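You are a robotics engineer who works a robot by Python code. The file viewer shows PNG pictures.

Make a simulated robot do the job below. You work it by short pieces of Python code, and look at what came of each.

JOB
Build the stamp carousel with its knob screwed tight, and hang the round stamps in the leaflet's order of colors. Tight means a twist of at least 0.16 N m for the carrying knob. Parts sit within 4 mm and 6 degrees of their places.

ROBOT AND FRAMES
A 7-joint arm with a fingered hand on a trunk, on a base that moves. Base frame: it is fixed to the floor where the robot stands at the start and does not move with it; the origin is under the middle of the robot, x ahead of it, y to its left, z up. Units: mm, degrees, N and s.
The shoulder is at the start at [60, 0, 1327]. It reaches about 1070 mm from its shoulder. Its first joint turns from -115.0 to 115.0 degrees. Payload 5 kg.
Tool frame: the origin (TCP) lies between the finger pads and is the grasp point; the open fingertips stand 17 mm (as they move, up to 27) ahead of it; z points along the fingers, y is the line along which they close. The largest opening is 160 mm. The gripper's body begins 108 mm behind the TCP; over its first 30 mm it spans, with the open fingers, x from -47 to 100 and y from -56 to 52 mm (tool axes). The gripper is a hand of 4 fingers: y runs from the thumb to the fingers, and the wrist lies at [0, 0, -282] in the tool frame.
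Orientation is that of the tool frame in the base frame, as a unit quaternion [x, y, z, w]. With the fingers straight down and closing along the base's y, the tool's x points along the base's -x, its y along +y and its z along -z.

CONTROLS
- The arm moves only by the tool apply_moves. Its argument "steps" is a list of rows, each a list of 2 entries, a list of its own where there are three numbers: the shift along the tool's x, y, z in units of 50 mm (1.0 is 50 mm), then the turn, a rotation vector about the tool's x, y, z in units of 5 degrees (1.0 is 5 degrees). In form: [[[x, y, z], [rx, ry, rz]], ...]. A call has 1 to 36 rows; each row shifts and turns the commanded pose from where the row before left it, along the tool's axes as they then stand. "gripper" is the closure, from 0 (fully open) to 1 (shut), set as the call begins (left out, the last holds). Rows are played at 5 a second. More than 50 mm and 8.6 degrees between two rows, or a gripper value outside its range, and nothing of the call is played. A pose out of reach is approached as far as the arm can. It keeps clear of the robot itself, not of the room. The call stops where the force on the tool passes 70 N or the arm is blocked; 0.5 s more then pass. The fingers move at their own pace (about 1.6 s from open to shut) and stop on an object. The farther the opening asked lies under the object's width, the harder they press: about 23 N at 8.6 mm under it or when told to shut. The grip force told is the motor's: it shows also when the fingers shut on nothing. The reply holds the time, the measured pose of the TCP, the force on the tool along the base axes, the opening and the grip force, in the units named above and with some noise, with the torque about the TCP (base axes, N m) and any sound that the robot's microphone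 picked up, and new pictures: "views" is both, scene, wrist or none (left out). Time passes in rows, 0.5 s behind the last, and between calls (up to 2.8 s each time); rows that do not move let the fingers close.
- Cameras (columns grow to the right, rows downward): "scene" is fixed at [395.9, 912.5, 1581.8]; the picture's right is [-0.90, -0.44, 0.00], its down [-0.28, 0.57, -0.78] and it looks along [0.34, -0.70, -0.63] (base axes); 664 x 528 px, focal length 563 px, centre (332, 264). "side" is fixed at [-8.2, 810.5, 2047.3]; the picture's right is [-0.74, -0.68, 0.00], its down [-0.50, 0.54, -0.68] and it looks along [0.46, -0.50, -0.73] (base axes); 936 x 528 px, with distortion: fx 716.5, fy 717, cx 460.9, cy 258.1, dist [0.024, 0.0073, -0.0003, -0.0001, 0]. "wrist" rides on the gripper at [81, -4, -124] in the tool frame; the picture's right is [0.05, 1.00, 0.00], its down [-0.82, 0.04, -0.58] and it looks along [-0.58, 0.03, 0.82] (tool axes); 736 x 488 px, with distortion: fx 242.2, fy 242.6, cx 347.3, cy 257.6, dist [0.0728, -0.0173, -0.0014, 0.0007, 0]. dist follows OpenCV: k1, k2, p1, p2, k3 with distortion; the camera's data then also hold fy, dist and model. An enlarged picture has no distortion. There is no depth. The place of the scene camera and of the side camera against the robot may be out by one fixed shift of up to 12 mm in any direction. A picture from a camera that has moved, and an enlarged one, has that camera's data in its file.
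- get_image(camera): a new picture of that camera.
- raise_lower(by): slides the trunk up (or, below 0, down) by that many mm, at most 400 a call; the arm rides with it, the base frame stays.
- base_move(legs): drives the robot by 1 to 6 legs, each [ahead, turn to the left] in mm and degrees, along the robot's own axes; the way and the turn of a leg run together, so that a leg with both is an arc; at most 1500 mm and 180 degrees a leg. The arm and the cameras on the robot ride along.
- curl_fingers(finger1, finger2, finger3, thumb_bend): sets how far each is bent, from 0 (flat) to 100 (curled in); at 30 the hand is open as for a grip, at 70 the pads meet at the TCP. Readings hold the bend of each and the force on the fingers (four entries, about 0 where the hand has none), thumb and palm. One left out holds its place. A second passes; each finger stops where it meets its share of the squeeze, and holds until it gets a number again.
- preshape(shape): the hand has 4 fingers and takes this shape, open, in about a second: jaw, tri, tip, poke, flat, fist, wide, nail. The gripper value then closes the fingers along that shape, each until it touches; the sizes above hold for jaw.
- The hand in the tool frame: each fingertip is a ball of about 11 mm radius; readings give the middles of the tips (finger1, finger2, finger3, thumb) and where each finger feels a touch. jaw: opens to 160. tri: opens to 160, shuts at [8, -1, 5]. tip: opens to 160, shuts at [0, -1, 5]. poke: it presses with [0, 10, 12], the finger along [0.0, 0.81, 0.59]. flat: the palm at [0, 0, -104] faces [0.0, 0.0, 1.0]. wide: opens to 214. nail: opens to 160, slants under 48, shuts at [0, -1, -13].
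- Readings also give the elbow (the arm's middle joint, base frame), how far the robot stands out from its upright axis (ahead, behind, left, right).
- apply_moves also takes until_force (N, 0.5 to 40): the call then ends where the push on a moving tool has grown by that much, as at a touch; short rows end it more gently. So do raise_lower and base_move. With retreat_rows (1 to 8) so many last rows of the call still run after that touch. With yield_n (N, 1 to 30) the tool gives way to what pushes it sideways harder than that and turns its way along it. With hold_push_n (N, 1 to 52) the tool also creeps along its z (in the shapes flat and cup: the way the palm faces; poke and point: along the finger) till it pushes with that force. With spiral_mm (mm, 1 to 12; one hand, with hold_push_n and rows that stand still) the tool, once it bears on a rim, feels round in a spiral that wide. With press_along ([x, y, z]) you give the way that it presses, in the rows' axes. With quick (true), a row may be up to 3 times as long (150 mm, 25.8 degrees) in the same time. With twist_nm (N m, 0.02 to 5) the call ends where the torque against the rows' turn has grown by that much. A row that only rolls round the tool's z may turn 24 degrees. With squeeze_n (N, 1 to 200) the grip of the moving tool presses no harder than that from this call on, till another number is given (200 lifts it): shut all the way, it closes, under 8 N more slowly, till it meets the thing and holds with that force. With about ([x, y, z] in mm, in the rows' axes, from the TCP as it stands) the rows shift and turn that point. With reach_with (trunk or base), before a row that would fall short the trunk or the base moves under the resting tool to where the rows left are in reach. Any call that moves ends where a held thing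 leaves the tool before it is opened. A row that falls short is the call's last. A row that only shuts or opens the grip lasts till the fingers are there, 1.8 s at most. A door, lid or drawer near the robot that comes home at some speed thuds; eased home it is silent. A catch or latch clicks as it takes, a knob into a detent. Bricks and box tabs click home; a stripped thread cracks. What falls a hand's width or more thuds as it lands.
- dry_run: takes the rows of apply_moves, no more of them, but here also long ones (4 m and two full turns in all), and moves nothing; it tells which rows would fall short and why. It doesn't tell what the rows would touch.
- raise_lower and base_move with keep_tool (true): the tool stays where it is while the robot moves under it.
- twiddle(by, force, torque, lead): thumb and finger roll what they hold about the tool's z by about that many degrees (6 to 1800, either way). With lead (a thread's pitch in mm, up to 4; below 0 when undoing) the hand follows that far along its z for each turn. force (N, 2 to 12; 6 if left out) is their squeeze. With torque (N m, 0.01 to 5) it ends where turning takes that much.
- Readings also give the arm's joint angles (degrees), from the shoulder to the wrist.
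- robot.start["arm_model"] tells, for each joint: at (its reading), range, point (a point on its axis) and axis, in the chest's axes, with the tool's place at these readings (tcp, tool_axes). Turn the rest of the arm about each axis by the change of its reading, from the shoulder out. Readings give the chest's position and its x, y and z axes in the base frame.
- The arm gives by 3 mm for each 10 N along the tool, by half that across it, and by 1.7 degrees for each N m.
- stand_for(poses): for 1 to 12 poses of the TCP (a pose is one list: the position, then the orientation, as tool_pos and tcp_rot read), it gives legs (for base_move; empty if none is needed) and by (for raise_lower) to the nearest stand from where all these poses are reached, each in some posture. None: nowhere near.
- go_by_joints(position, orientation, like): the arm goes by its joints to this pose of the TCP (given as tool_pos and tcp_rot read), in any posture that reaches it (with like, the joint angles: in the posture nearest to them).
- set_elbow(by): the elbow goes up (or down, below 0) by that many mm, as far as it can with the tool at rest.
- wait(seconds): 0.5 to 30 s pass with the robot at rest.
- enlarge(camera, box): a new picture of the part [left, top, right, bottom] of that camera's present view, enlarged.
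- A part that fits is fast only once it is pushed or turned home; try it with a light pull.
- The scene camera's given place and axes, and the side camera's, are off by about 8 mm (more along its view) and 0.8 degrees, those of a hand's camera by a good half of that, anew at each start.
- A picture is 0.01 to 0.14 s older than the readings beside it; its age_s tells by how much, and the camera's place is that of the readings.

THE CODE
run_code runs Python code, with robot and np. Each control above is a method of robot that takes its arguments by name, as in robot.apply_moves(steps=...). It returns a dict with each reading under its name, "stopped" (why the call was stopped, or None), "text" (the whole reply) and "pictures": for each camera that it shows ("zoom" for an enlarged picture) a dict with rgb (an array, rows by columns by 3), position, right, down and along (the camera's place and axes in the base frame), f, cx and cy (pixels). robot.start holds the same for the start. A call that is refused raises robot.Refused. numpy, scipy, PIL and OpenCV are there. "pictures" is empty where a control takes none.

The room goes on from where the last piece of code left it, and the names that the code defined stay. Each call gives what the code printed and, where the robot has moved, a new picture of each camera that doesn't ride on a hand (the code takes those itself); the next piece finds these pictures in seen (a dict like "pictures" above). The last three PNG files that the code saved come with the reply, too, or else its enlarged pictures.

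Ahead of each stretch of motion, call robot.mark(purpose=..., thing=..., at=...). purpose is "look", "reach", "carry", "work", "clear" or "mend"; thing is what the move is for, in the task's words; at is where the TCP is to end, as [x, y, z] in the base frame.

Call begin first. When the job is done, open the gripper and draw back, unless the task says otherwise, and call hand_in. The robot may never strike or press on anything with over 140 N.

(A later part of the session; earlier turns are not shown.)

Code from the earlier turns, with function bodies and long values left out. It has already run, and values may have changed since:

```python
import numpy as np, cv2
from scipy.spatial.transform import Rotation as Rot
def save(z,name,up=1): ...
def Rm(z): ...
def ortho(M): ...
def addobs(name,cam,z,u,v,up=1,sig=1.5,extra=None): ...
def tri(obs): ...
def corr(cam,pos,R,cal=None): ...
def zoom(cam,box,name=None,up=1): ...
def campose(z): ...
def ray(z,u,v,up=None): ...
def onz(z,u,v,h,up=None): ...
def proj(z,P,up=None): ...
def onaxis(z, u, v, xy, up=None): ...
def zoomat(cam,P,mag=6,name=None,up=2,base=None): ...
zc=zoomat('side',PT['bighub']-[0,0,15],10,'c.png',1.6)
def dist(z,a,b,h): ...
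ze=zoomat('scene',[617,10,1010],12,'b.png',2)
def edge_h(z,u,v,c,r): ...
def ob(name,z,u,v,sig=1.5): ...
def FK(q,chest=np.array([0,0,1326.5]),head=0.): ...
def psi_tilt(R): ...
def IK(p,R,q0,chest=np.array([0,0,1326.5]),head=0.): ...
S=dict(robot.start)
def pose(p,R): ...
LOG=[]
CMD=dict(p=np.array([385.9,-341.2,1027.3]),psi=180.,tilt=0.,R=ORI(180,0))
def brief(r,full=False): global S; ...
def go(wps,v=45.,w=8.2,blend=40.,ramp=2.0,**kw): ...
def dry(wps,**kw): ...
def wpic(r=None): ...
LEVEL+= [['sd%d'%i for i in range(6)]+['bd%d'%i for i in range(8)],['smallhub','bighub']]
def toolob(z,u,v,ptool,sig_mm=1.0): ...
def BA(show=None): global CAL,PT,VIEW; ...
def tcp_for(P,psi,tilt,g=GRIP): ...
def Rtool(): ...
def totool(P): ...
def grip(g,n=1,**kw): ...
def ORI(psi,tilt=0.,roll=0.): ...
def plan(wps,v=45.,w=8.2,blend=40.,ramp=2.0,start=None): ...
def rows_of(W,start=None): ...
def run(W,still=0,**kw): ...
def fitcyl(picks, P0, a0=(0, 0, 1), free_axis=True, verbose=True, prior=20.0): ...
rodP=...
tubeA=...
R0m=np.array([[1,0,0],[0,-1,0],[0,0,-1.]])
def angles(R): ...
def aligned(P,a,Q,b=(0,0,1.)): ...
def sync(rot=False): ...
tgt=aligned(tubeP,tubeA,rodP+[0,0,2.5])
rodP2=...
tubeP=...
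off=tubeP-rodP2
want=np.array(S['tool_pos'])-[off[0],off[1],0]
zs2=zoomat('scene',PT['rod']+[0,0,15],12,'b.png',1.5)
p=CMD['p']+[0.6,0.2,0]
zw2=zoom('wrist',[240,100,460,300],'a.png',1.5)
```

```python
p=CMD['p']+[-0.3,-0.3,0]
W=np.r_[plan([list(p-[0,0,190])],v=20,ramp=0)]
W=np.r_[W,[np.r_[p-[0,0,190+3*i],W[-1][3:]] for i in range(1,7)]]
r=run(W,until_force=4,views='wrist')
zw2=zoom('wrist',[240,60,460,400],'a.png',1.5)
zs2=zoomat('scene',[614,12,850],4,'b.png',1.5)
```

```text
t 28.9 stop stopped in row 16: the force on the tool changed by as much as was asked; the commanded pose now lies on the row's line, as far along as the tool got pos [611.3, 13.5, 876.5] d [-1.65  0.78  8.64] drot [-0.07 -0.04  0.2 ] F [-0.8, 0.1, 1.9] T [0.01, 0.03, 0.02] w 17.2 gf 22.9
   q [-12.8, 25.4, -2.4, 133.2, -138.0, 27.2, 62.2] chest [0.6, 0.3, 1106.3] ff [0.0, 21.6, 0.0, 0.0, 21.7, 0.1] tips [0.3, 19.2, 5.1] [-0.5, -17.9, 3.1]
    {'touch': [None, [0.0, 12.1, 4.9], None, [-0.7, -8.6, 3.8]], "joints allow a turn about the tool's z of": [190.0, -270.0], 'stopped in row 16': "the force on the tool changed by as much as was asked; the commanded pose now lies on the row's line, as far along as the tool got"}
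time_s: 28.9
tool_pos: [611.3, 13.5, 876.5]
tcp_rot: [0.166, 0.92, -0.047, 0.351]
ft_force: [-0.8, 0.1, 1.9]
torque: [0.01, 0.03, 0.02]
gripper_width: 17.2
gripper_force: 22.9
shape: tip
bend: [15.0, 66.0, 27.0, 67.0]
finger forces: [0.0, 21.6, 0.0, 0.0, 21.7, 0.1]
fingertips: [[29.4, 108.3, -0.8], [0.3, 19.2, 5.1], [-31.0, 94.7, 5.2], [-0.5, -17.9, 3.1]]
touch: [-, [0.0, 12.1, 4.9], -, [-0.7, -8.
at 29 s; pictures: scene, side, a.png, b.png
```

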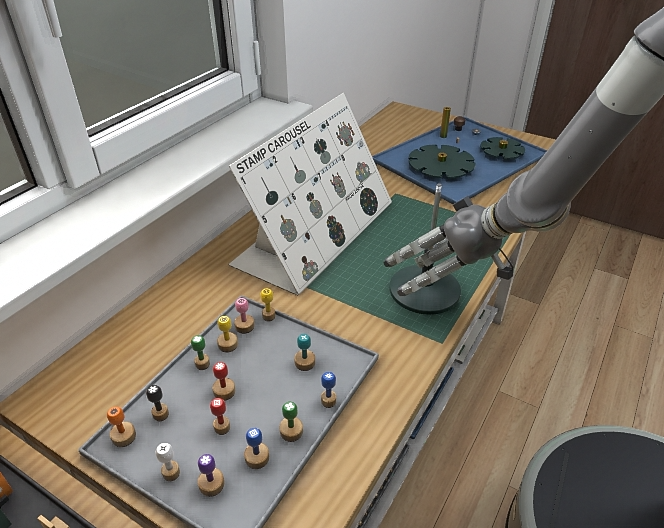

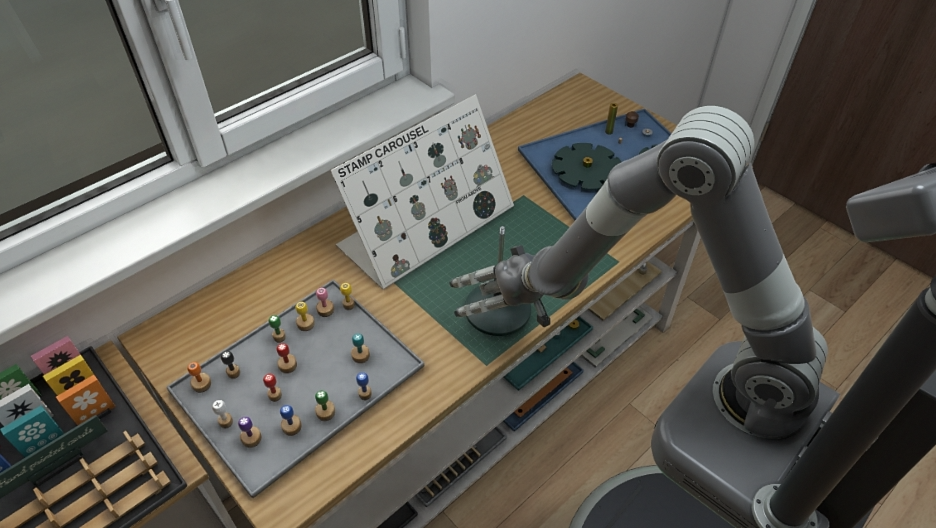

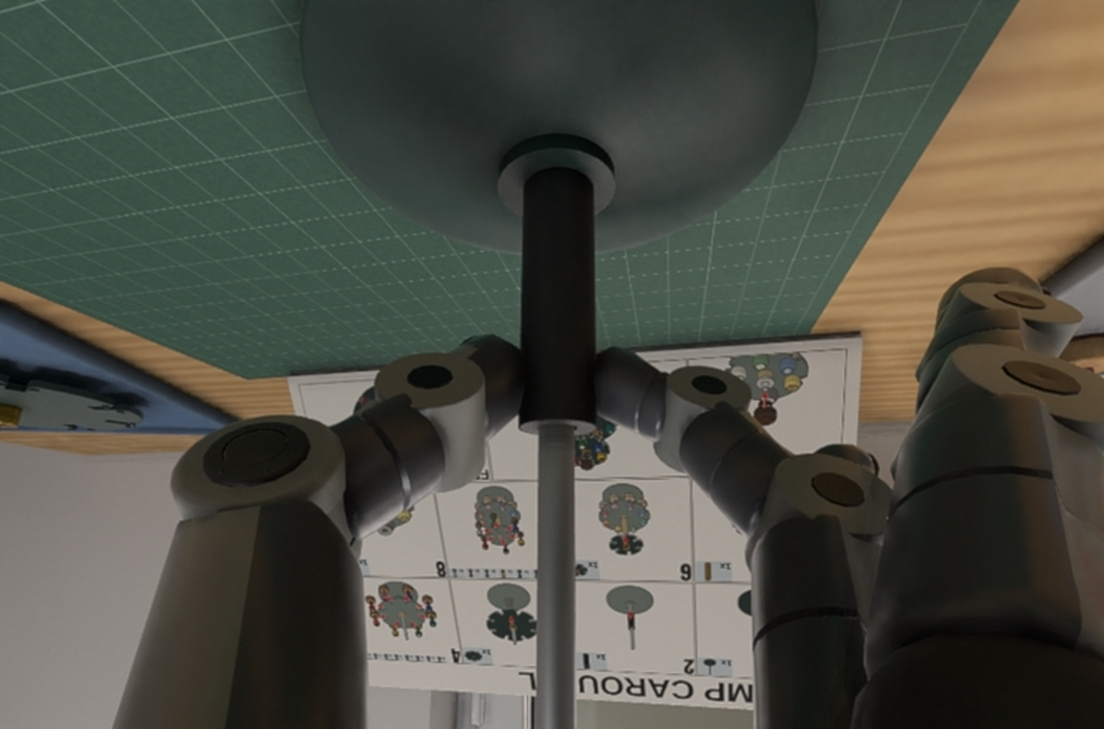

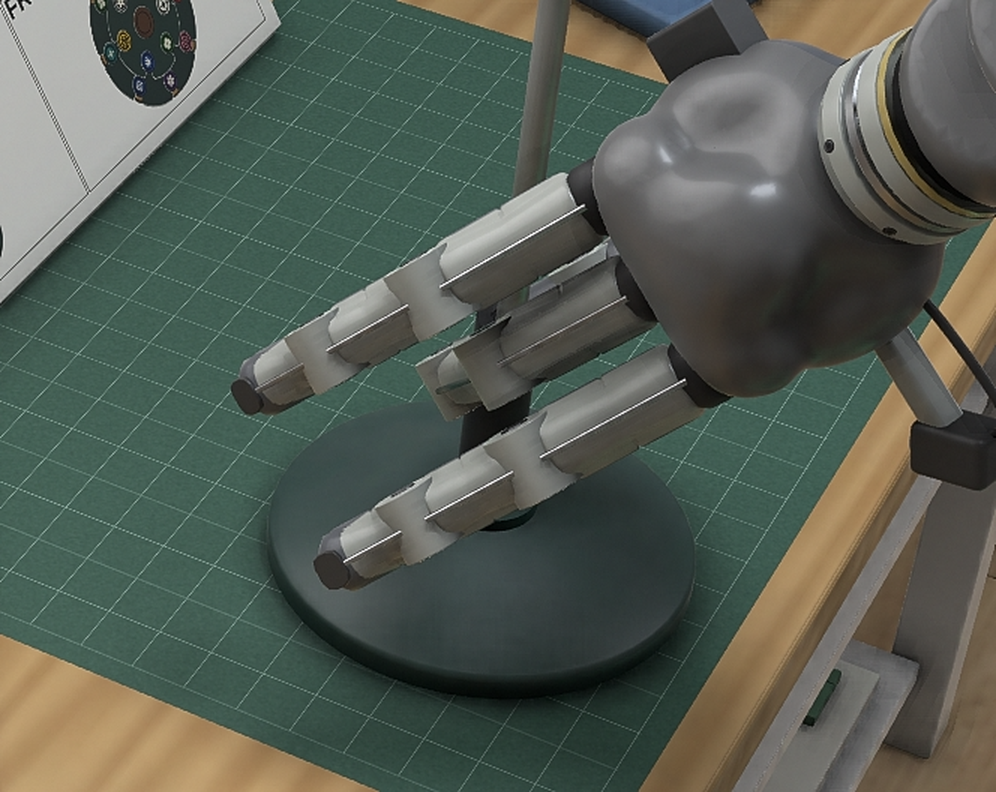

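```python
def brief(r,full=False):
    global S
    S=r; LOG.append({k:v for k,v in r.items() if k not in('pictures',)})
    R=Rot.from_quat(r['tcp_rot']).as_matrix()
    er=np.degrees(Rot.from_matrix(R@CMD['R'].T).as_rotvec())
    print('t',r['time_s'],'stop',(r['stopped'] or '-')[:70],'pos',r['tool_pos'],'d',np.array(r['tool_pos'])-CMD['p'],'drot',er,'F',r['ft_force'],'T',r['torque'],'w',r['gripper_width'],'gf',r['gripper_force'])
    print('   q',r['joint angles'],'chest',r['chest position'],'ff',r['finger forces'],'tips',r['fingertips'])
    ex={k:v for k,v in r.items() if k not in robot.start and k!='taken' and not k.startswith('stopped') and not k.startswith('joints allow')}
    if ex: print('   ',ex)
    if full: print(r['text'])
    return r
def run(W,still=0,**kw):
    rows=rows_of(W)+[[[0,0,0],[0,0,0]]]*still
    assert len(rows)<=36,len(rows)
    old=np.r_[CMD['p'],CMD['psi'],CMD['tilt'],CMD['roll']]
    r=robot.apply_moves(steps=rows,**kw)
    if len(W):
        q=W[-1]
        if r['stopped']:
            A=np.r_[[old],W]; best=None; m=np.array(r['tool_pos'])
            for a,b in zip(A[:-1],A[1:]):
                d=(b-a)[:3]; t=np.clip((m-a[:3])@d/max(d@d,1e-9),0,1); c=a+t*(b-a); e=np.linalg.norm(c[:3]-m)
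                if best is None or e<best[0]: best=(e,c)
            q=best[1]
        CMD.update(p=q[:3].copy(),psi=q[3],tilt=q[4],roll=q[5],R=ORI(*q[3:6]))
    return brief(r)
CMD['p'][2]=876.2
GRIP=np.array([0,-0.3,4.2])
def tcp_for(P,psi,tilt,roll=0,g=None): return np.array(P,float)-ORI(psi,tilt,roll)@(GRIP if g is None else g)
robot.mark(purpose='clear',thing='black spacer tube',at=[540,35,885])
r=grip(0.72)
H=tcp_for(PT['bighub']+[0,0,22],165,36,-2)
wps=[[538,36,884,170,39,-2],[535,-130,895,175,38,-2],list(H+[0,10,25])+[165,36,-2],list(H)]
dry(wps,blend=[30,100,20])
robot.mark(purpose='reach',thing='large disc',at=list(map(float,H-[0,0,26])))
r=go(wps,blend=[30,100,20],views='wrist',still=1)
zw1=zoom('wrist',[200,60,500,340],'a.png',2)
zs2=zoomat('scene',PT['bighub'],6,'b.png',1.5)
```

```text
t 30.4 stop - pos [611.4, 13.4, 876.2] d [-1.55  0.68  0.  ] drot [0.07 0.19 0.25] F [-0.3, 1.0, -0.6] T [0.01, -0.01, 0.01] w 46.1 gf 0.2
   q [-12.8, 25.4, -2.4, 133.2, -138.1, 27.2, 62.3] chest [0.7, 0.3, 1106.3] ff [0.1, 0.1, 0.1, 0.1, 0.0, 0.0] tips [[30.4, 123.1, -12.7], [-0.3, 32.8, 5.5], [-29.6, 124.2, -13.9], [-0.6, -35.7, 3.9]]
    {'mean force': [-0.16, -0.01, 0.74]}
17 rows: every row is in reach
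fingertips at the last pose, as now bent (base frame): [[747.0, -375.0, 843.0], [758.0, -472.0, 842.0], [793.0, -388.0, 879.0], [739.0, -537.0, 841.0]]
t 35.2 stop - pos [744.8, -501.5, 844.4] d [-1.65  2.32 -1.83] drot [ 0.03 -0.07  0.19] F [0.4, -0.6, -0.6] T [0.02, 0.01, 0.0] w 46.1 gf 0.1
   q [42.2, 60.4, 0.7, 64.5, -134.3, -32.4, 42.5] chest [0.2, -0.5, 1109.0] ff [0.1, 0.1, 0.0, 0.0, 0.0, 0.0] tips [[30.2, 125.3, -15.3], [-0.3, 32.8, 5.5], [-30.3, 122.7, -11.0], [-0.6, -35.7, 3.9]]
at 35 s; pictures: scene, side, a.png, b.png
```

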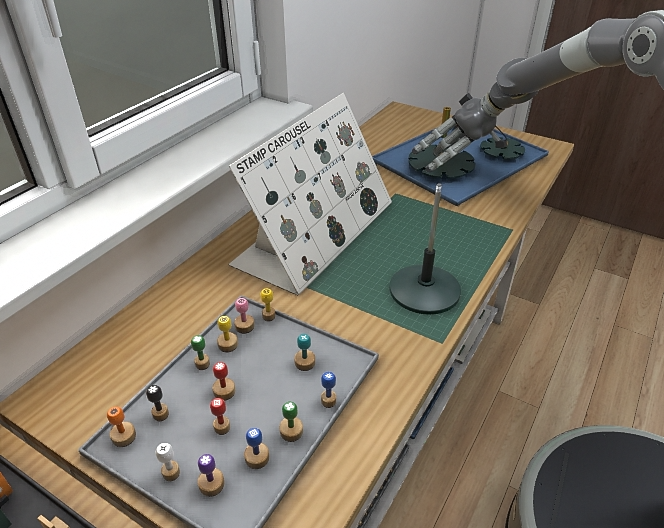

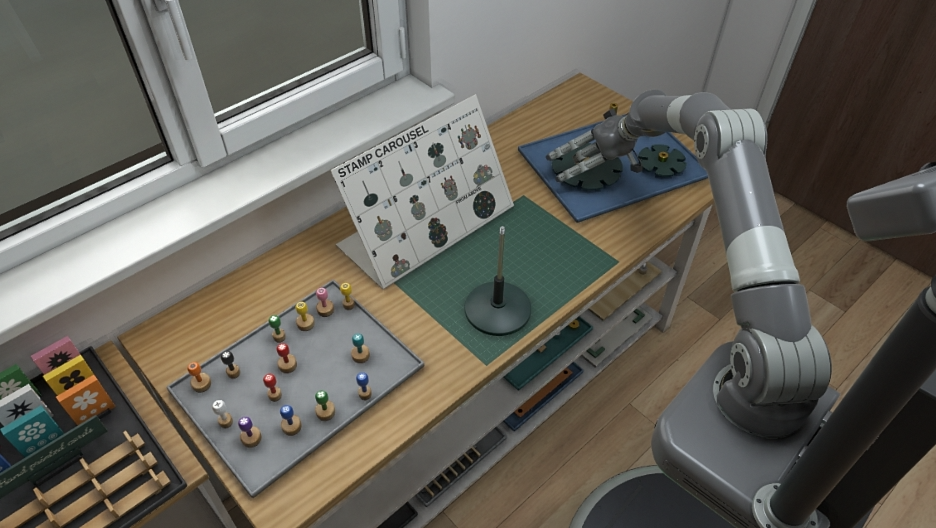

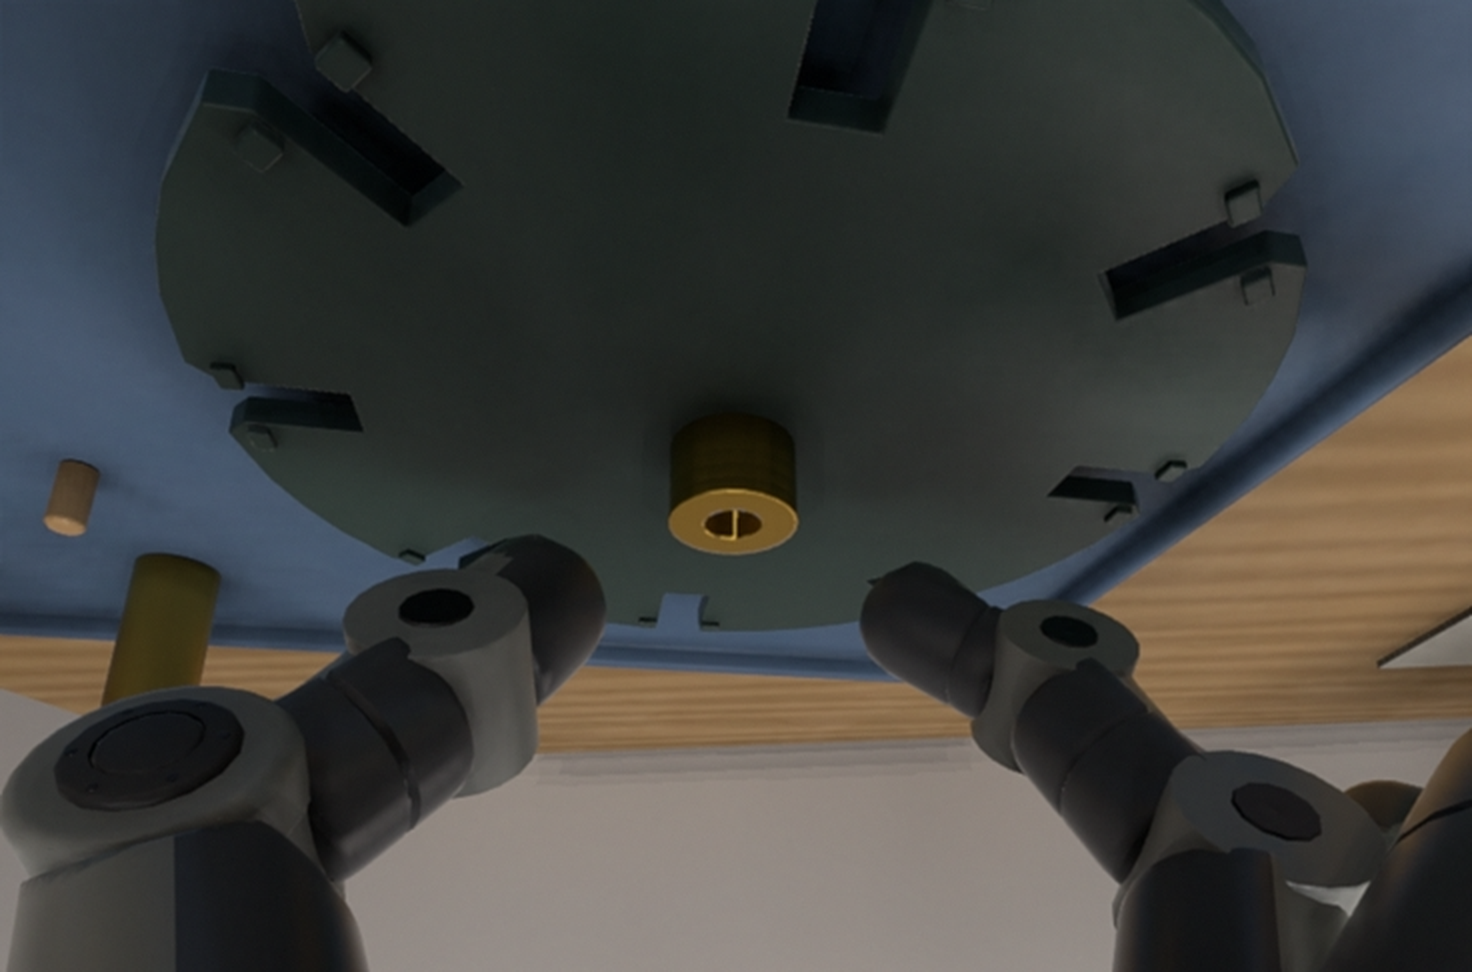

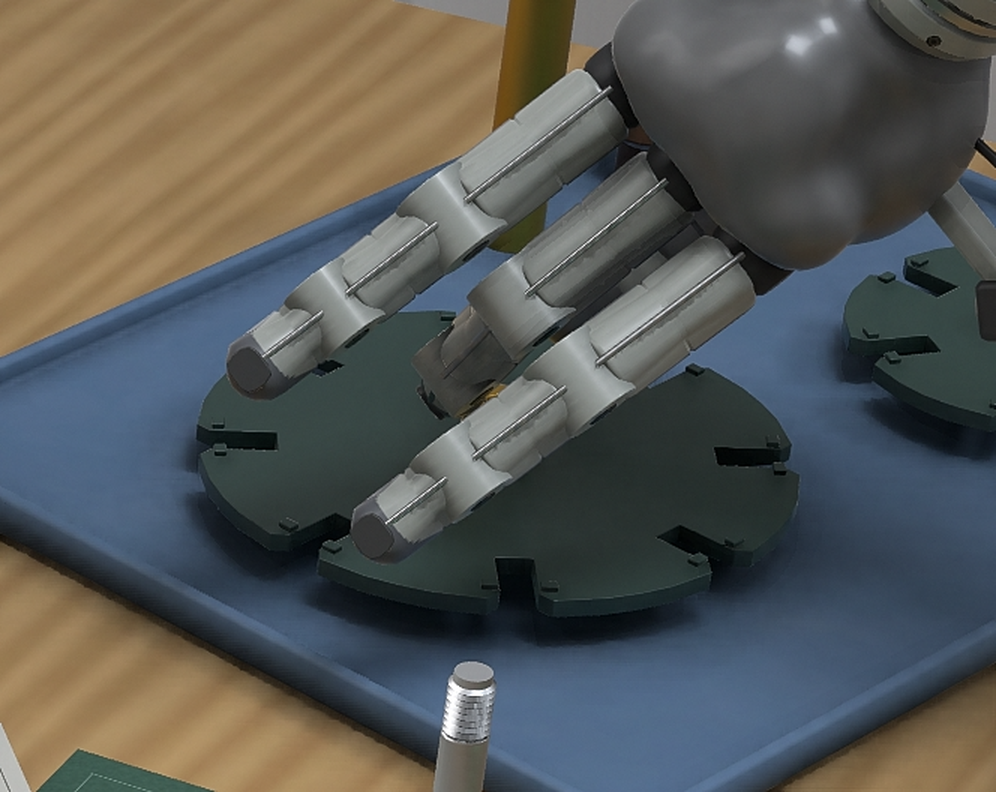

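```python
ob('bighub',zw1,733.5,523.5,1.5); ob('bd0',zw1,352,394,2); ob('bd1',zw1,362,431,2)
for i,(a,b) in enumerate(zip([(1048,495),(1077,466),(1117,321),(1101,275),(884,134),(788,119),(462,184),(408,226)],[(385,525),(418,566),(626,680),(694,695),(952,689),(1011,670),(1163,545),(1174,502)])):
    ob('be%d'%i,zw1,*a,2); ob('be%d'%i,zc,*b,2)
LEVEL[-2]=LEVEL[-2]+['be%d'%i for i in range(8)] if 'be0' not in LEVEL[-2] else LEVEL[-2]
BA(['bighub','bd0','be0','rod'])
C=np.array([PT['bd%d'%i] for i in range(8)]+[PT['be%d'%i] for i in range(8)]); print('disc centre',C.mean(0),'r',np.linalg.norm((C-C.mean(0))[:,:2],axis=1))
print(totool(PT['bighub']), proj(zs2,PT['rod']))
```

```text
cost 25.8 154
scene [12.51 -0.99  8.53  0.06 -0.43 -0.27] [2.55 1.55 2.34 0.06 0.09 0.09]
side [ 9.97  0.27 -0.21 -0.25 -0.45 -0.14] [2.53 2.   3.   0.07 0.08 0.08]
wrist [-2.68  1.91 -0.76  0.04 -0.06  0.01] [0.81 0.81 0.78 0.11 0.1  0.09]
 view [ 305.2 -344.7 1151.2] [ 0.23  0.   -0.01  0.02  0.01  0.04]
 view [ 476.3   57.7 1149.4] [-0.14  0.03  0.    0.05 -0.04  0.02]
 view [ 605.5 -533.1  935.1] [ 0.28 -0.28  0.23 -0.02  0.04 -0.03]
 view [ 610.  -472.2  897.6] [-0.05 -0.13 -0.64  0.01  0.02 -0.05]
 view [ 641.3 -560.8  891.5] [-0.18  0.18  0.35 -0.03 -0.01  0.02]
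bighub [ 749.1  -503.97  820.88] [0.85 0.92 0.89]
bd0 [ 717.67 -564.49  805.18] [0.83 0.91 0.91]
be0 [ 780.01 -442.9   805.08] [0.9  1.02 0.91]
rod [ 614.59   12.57 1038.13] [1.15 1.05 1.02]
disc centre [ 748.99 -503.88  805.08] r [68.23 68.44 68.15 68.44 68.8  68.35 68.66 68.35 68.42 68.57 68.15 68.3  68.42 68.21 68.82 68.51]
[ 9.94 -2.13 21.79] [473.73 671.65]
at 35 s; pictures: none, as the robot has not moved
```

```python
def grip_world(): return np.array(S['tool_pos'])+Rtool()@GRIP
want=np.array([749.05,-503.9,817.0])
T=CMD['p']+(want-grip_world())
r=go([list(T+[0,0,8]),list(T)],v=5,ramp=1,blend=4,until_force=2.5,views='wrist',still=1)
print('err',grip_world()-want)
zw1=zoom('wrist',[240,140,460,300],'a.png',1.5)
zs2=zoomat('scene',PT['bighub'],8,'b.png',1.5)
```

```text
t 37.0 stop stopped in row 6: the force on the tool changed by as much as was aske pos [747.5, -504.1, 826.3] d [-0.82  1.29 -0.03] drot [ 0.07 -0.07  0.08] F [0.5, -0.3, 0.1] T [0.02, -0.02, -0.03] w 46.2 gf 0.0
   q [42.1, 62.5, 0.7, 63.3, -133.5, -31.4, 41.1] chest [0.1, -0.5, 1108.9] ff [0.0, 0.1, 0.0, 0.0, 0.0, 0.0] tips [[30.2, 125.3, -15.3], [-0.3, 32.8, 5.5], [-30.3, 122.7, -11.0], [-0.6, -35.7, 3.9]]
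err [ 0.79 -1.01  5.9 ]
at 37 s; pictures: scene, side, a.png, b.png
```

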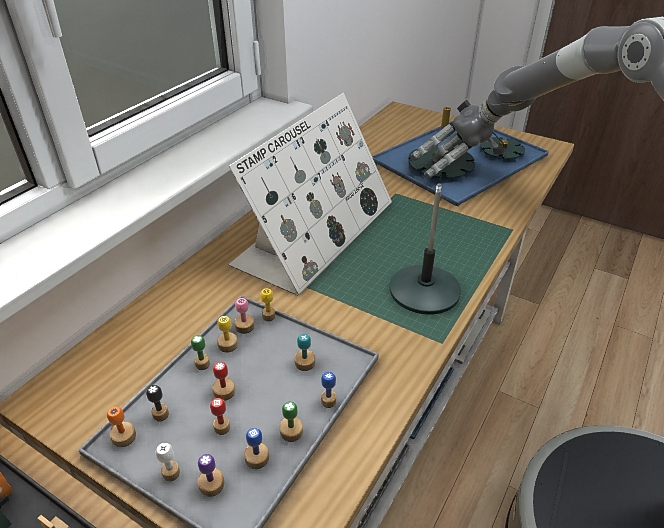

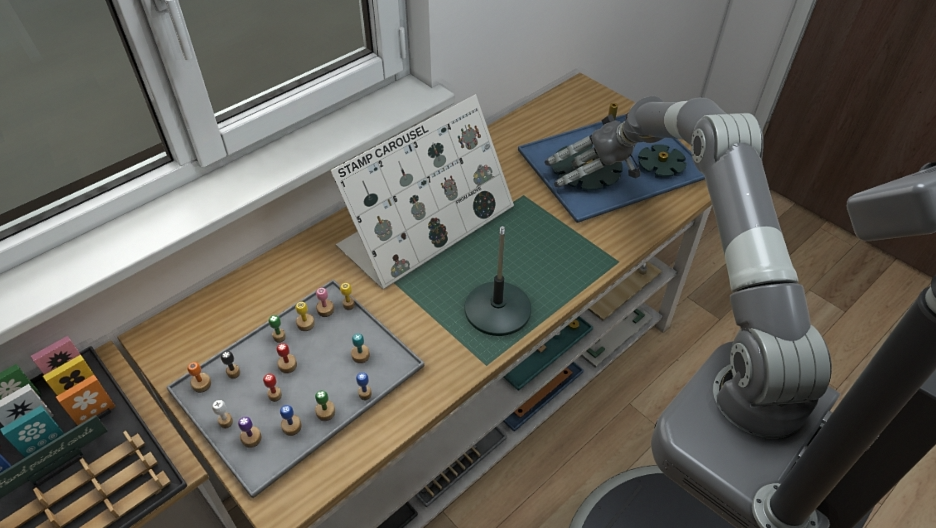

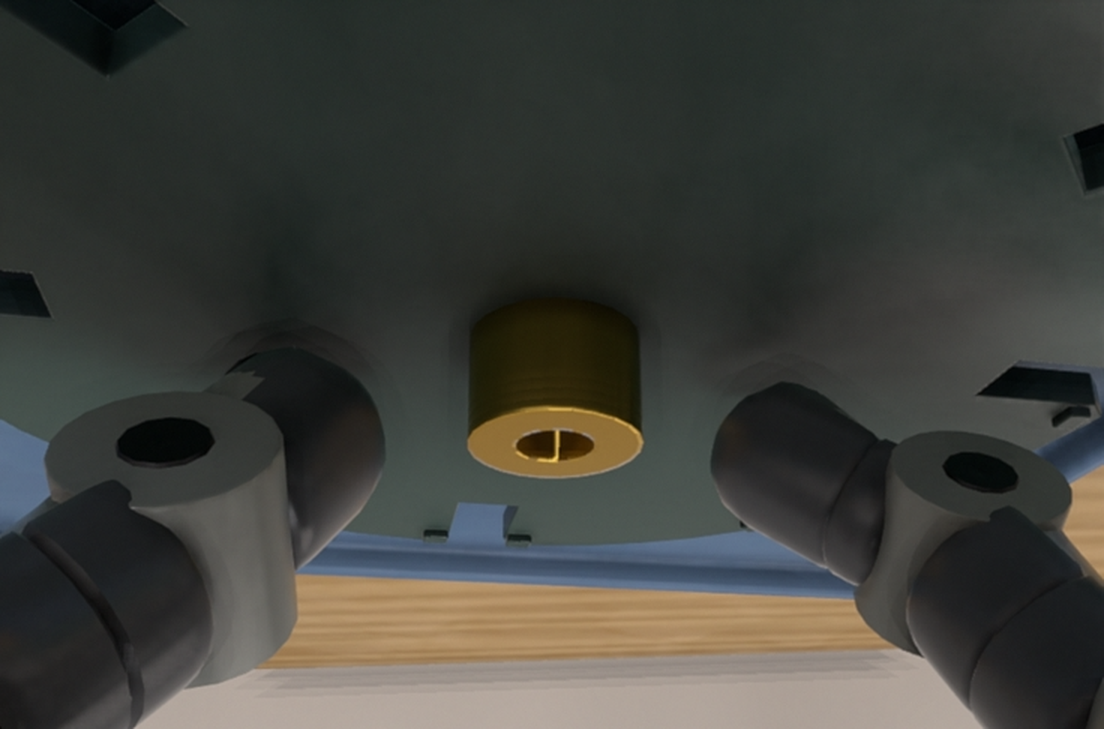

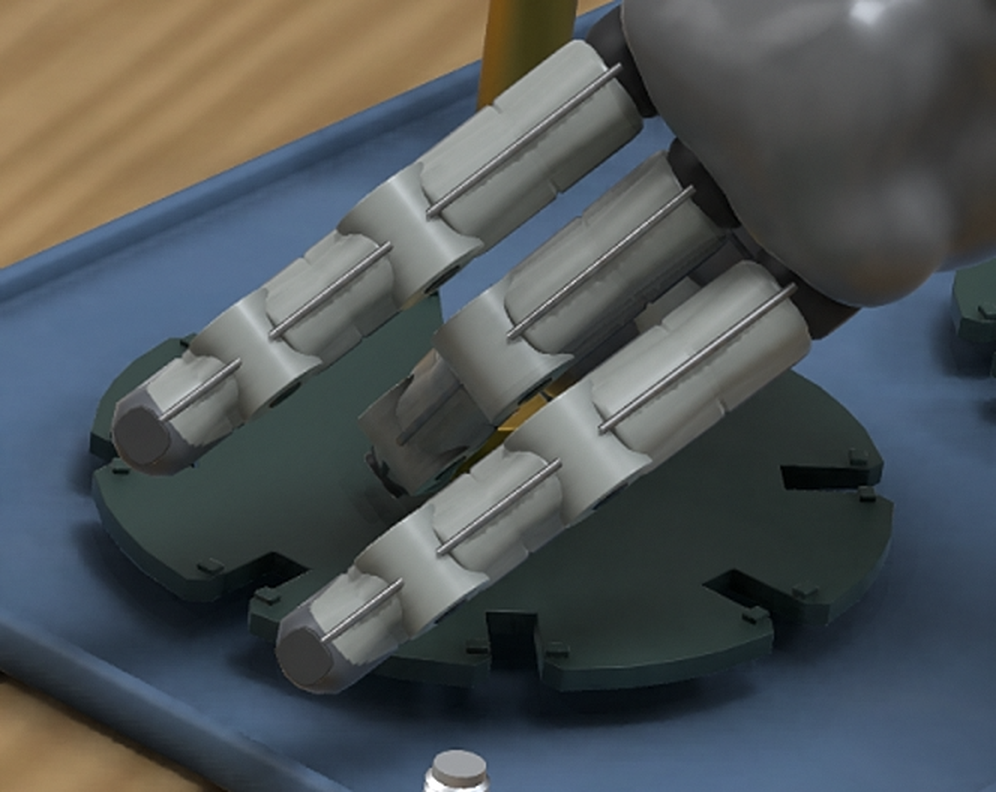

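```python
T=CMD['p']+(want-grip_world())*[0.6,0.6,1]
r=go([list(T)],v=1.5,ramp=0,until_force=3,views='wrist',still=2)
print('err',grip_world()-want)
zw1=zoom('wrist',[240,140,460,300],'a.png',1.5)
```

```text
t 38.1 stop stopped in row 3: the force on the tool changed by as much as was aske pos [747.3, -504.6, 826.6] d [-1.02  0.79  0.27] drot [-0.13 -0.15 -0.09] F [-1.0, -0.8, 1.6] T [-0.07, -0.02, -0.01] w 44.4 gf 0.1
   q [42.1, 62.5, 0.6, 63.3, -133.5, -31.4, 41.1] chest [-0.1, -0.4, 1109.0] ff [0.0, 0.1, 0.0, 0.1, 1.8, 0.1] tips [[30.2, 125.3, -15.3], [-0.3, 32.8, 5.5], [-30.3, 122.7, -11.0], [-0.6, -35.7, 3.9]]
    {'touch': [None, None, None, [7.9, -38.7, 18.8]]}
err [ 0.6  -1.53  6.2 ]
at 38 s; pictures: scene, side, a.png
```

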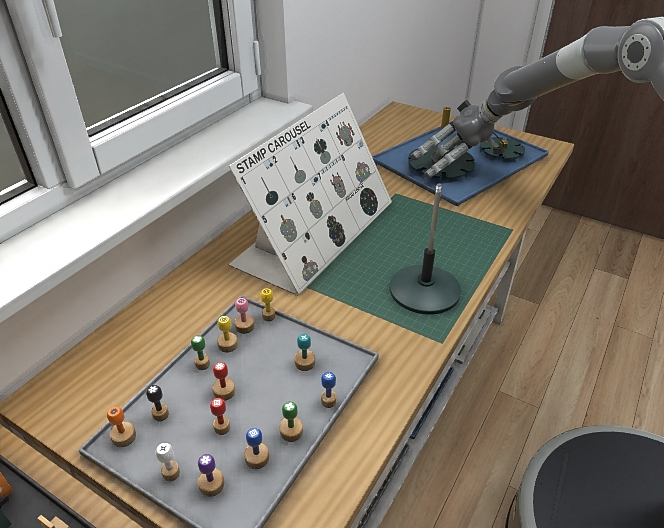

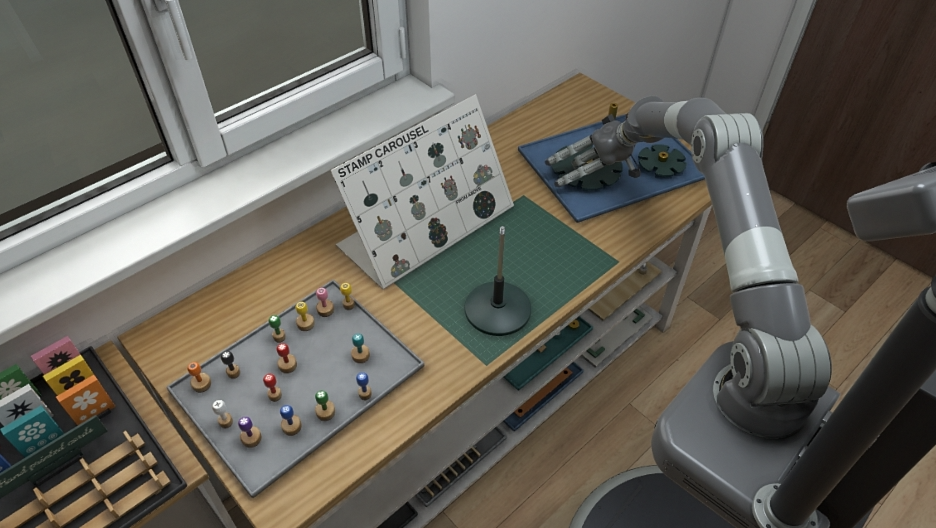

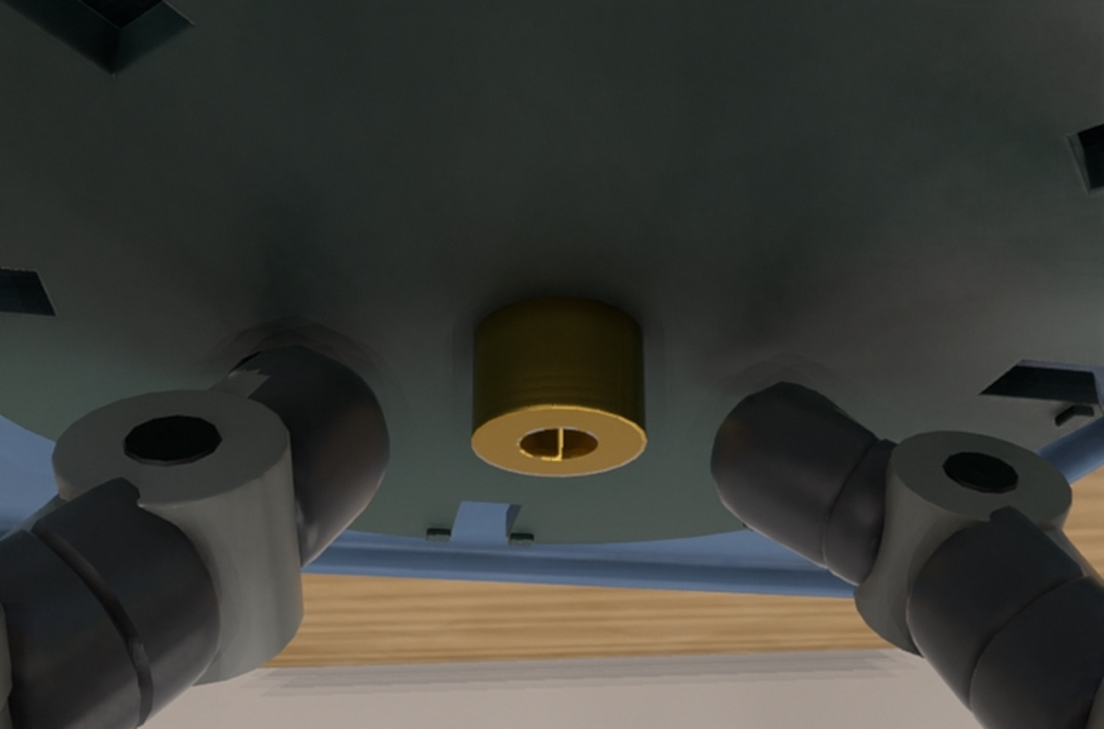

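```python
T=CMD['p']+[-0.3,1.2,-0.9]
r=go([list(T)+[165,36,0]],v=2,w=1,ramp=0,gripper=0.82,still=1)
r=grip(1.0,1,views='wrist')
Rt=Rtool()
for t in S['touch']:
    if t is not None: print('touch world',np.array(S['tool_pos'])+Rt@np.array(t))
zw1=zoom('wrist',[240,140,460,300],'a.png',1.5)
zs2=zoomat('scene',PT['bighub'],8,'b.png',1.5)
```

```text
t 39.2 stop - pos [747.5, -503.3, 825.5] d [-0.52  0.89  0.07] drot [-0.09 -0.05 -0.  ] F [0.4, 0.9, 0.9] T [-0.02, 0.01, 0.01] w 28.3 gf 0.0
   q [40.8, 62.0, -0.5, 64.5, -134.1, -29.2, 40.4] chest [-0.0, -0.5, 1108.9] ff [0.0, 0.0, 0.0, 0.0, 0.3, 0.0] tips [[29.9, 124.5, -14.3], [0.2, 24.6, 6.0], [-30.5, 120.3, -11.0], [0.2, -25.8, 3.5]]
t 40.5 stop - pos [747.3, -503.4, 825.5] d [-0.72  0.79  0.07] drot [ 0.02 -0.07  0.03] F [-1.0, 0.2, 0.7] T [0.01, 0.02, 0.0] w 19.5 gf 10.7
   q [40.9, 62.0, -0.4, 64.5, -134.1, -29.3, 40.4] chest [-0.0, -0.4, 1109.0] ff [0.0, 9.5, 0.0, 0.0, 9.2, 0.0] tips [[29.1, 112.2, -4.4], [0.2, 19.6, 6.3], [-29.3, 108.1, -1.0], [0.2, -21.4, 4.7]]
    {'mean force': [-0.06, -0.6, 0.32], 'touch': [None, [-0.2, 12.2, 6.2], None, [1.6, -11.6, 3.6]]}
touch world [ 754.13 -492.6   820.61]
touch world [ 745.1  -514.82  821.64]
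at 40 s; pictures: scene, side, a.png, b.png
```

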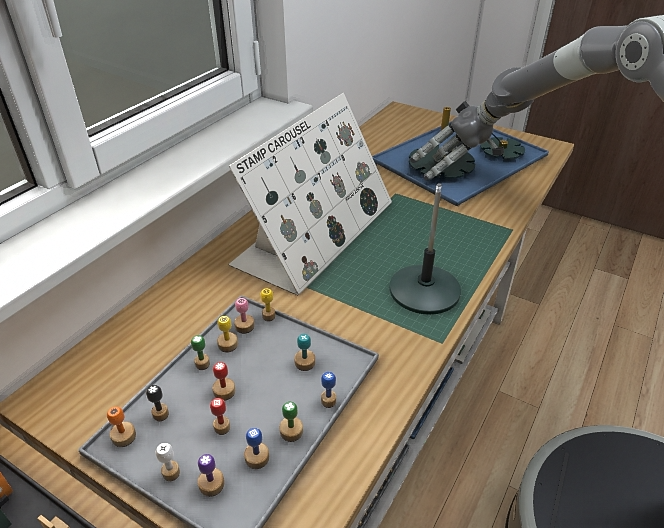

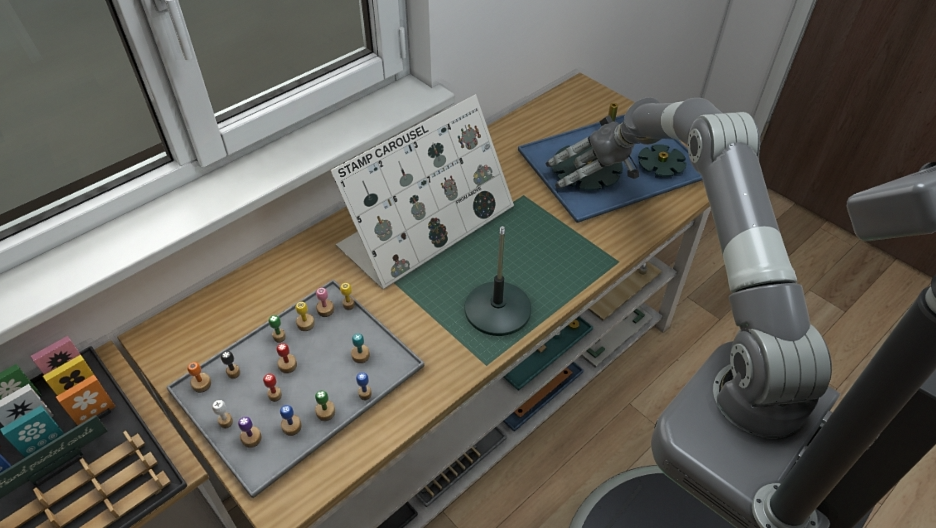

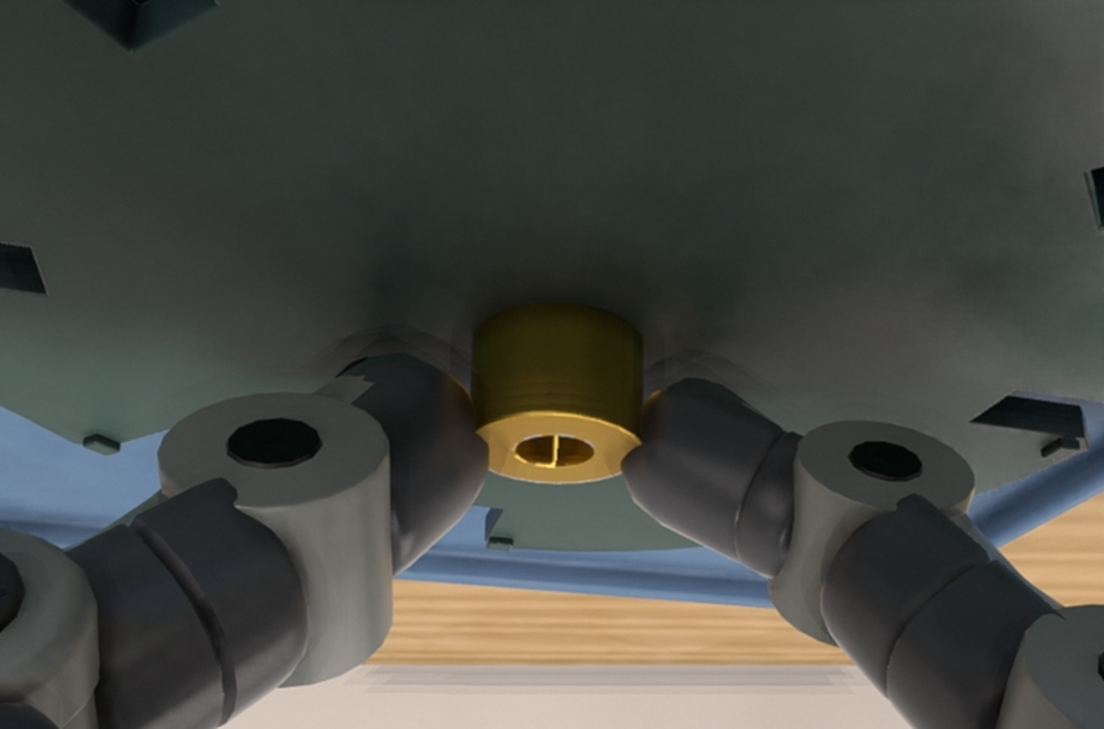

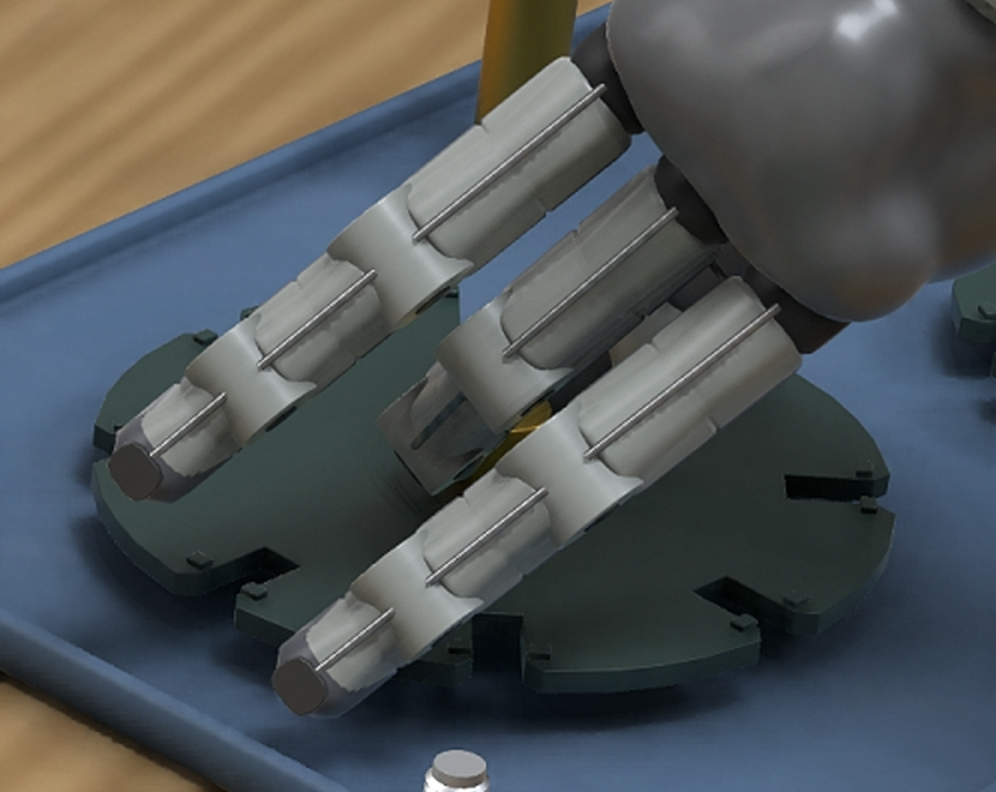

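```python
robot.mark(purpose='carry',thing='large disc',at=[612,13,910])
r=go([list(CMD['p']+[0,0,10])],v=3,ramp=1,still=4,views='wrist')
Rt=Rtool()
zw1=zoom('wrist',[240,140,460,300],'a.png',1.5)
zs2=zoomat('scene',PT['bighub'],8,'b.png',1.5)
```

```text
t 42.4 stop - pos [747.0, -504.3, 834.0] d [-1.02 -0.11 -1.43] drot [-0.04  0.05 -0.12] F [-0.7, 0.4, -3.9] T [-0.02, -0.01, 0.04] w 17.7 gf 23.4
   q [40.6, 61.0, -1.0, 64.9, -133.9, -30.0, 41.0] chest [0.5, -0.7, 1108.9] ff [1.4, 18.5, 0.0, 0.0, 18.9, 0.0] tips [[30.5, 99.8, 3.1], [-0.1, 19.3, 6.7], [-29.3, 95.2, 4.4], [0.2, -21.4, 4.7]]
    {'mean force': [-0.26, -0.26, -4.57], 'touch': [[30.0, 91.2, 3.6], [0.3, 11.8, 6.6], None, [2.1, -12.0, 3.8]]}
at 42 s; pictures: scene, side, a.png, b.png
```

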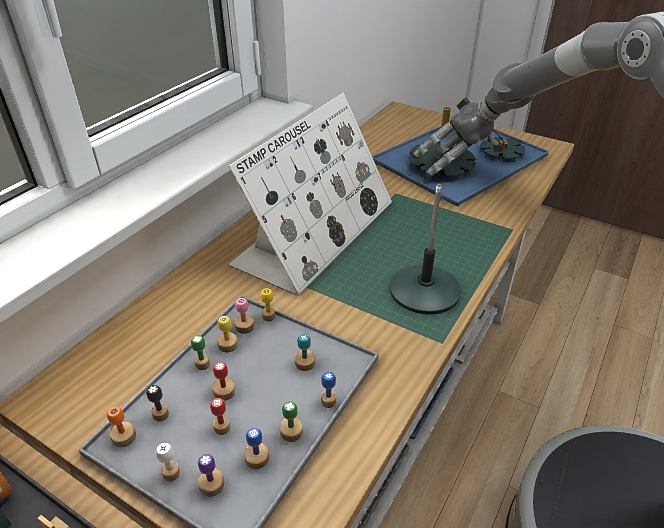

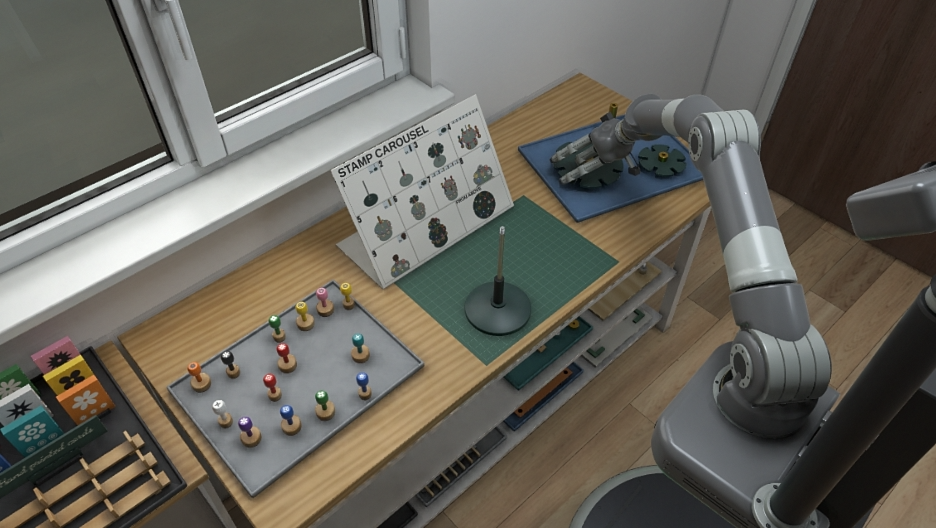

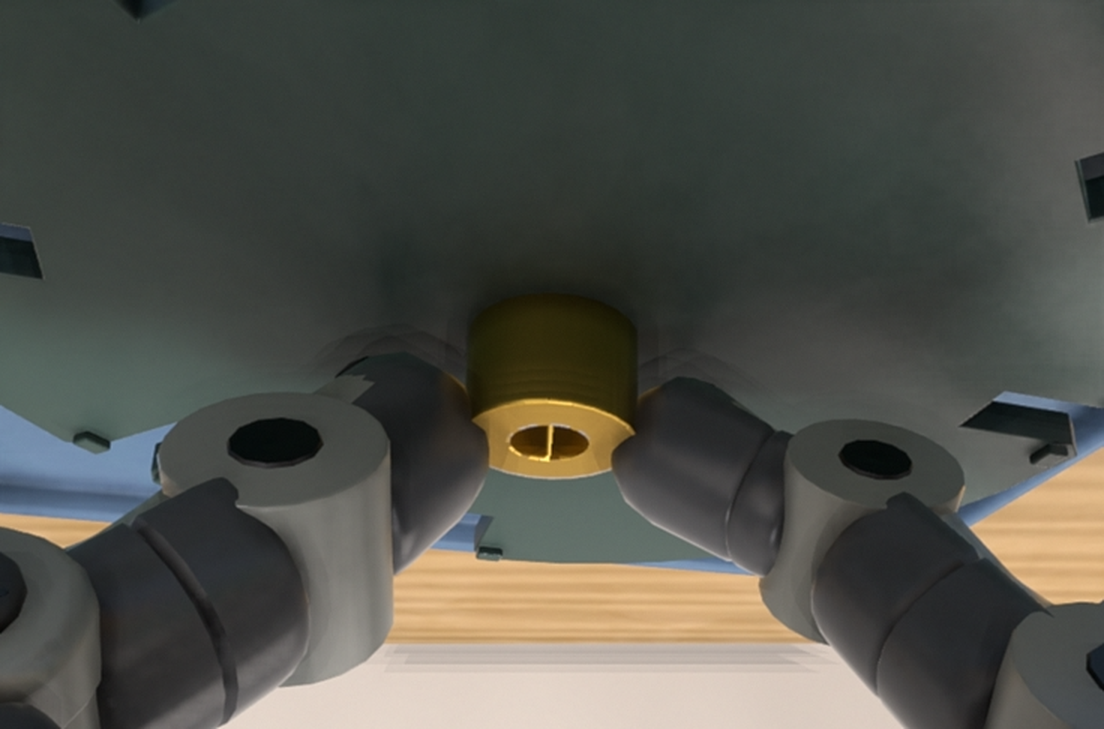

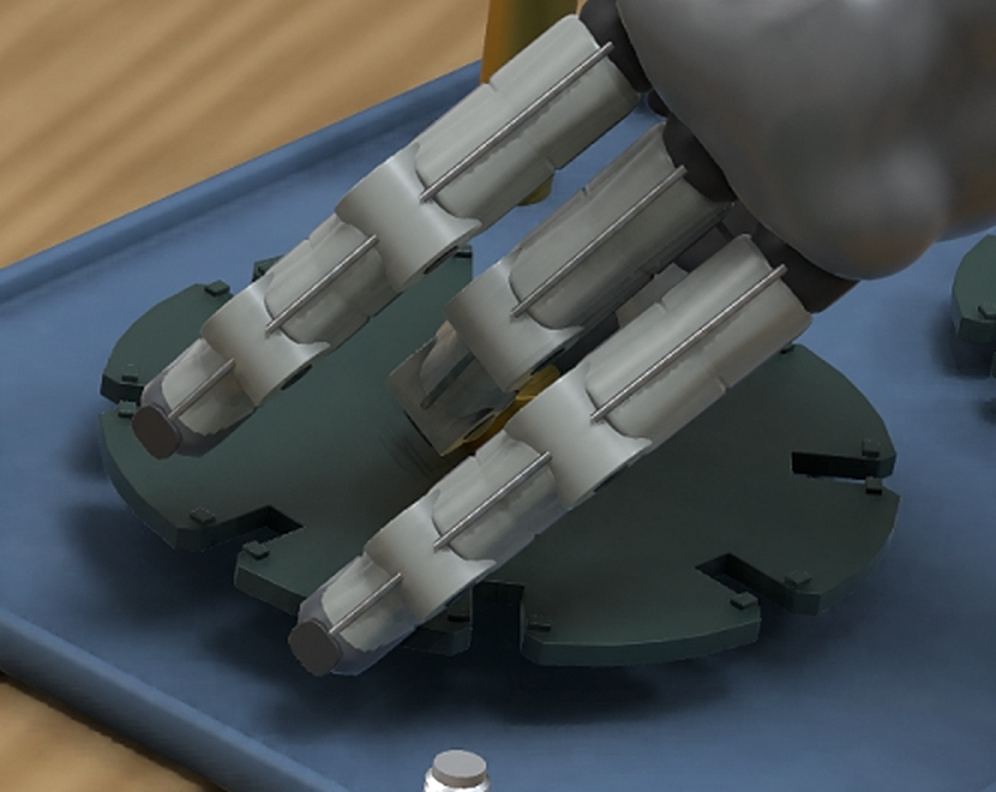

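```python
def hubpix(z):
    im=z['rgb'].astype(float); m=(im[...,0]>150)&(im[...,0]>im[...,2]*1.8)&(im[...,1]>100)
    m[:230]=0;m[335:]=0;m[:,:300]=0;m[:,440:]=0
    ys,xs=np.nonzero(m); return xs.mean(),ys.mean(),ys.min(),ys.max(),len(xs)
print(hubpix(zw1))
r=brief(robot.wait(seconds=2.0))
zw2=zoom('wrist',[240,140,460,300],'a.png',1.5); print(hubpix(zw2))
```

```text
(np.float64(368.4544800287873), np.float64(290.96113709967614), np.int64(266), np.int64(317), 2779)
t 44.4 stop - pos [747.5, -504.5, 834.2] d [-0.52 -0.31 -1.23] drot [-0.04  0.05 -0.12] F [-0.1, 0.6, -5.0] T [0.01, 0.01, 0.0] w 17.7 gf 23.1
   q [40.6, 61.1, -1.1, 64.7, -133.9, -30.1, 41.2] chest [0.4, -0.7, 1108.9] ff [1.4, 18.4, 0.0, 0.0, 18.9, 0.0] tips [[30.5, 99.8, 3.1], [-0.1, 19.3, 6.7], [-29.3, 95.2, 4.4], [0.2, -21.4, 4.7]]
    {'mean force': [-0.1, 0.01, -4.43], 'touch': [[30.2, 90.8, 4.4], [0.1, 10.9, 6.2], None, [2.1, -12.3, 2.9]]}
(np.float64(369.38762886597937), np.float64(290.3059793814433), np.int64(266), np.int64(317), 2425)
at 44 s; pictures: scene, side, a.png
```

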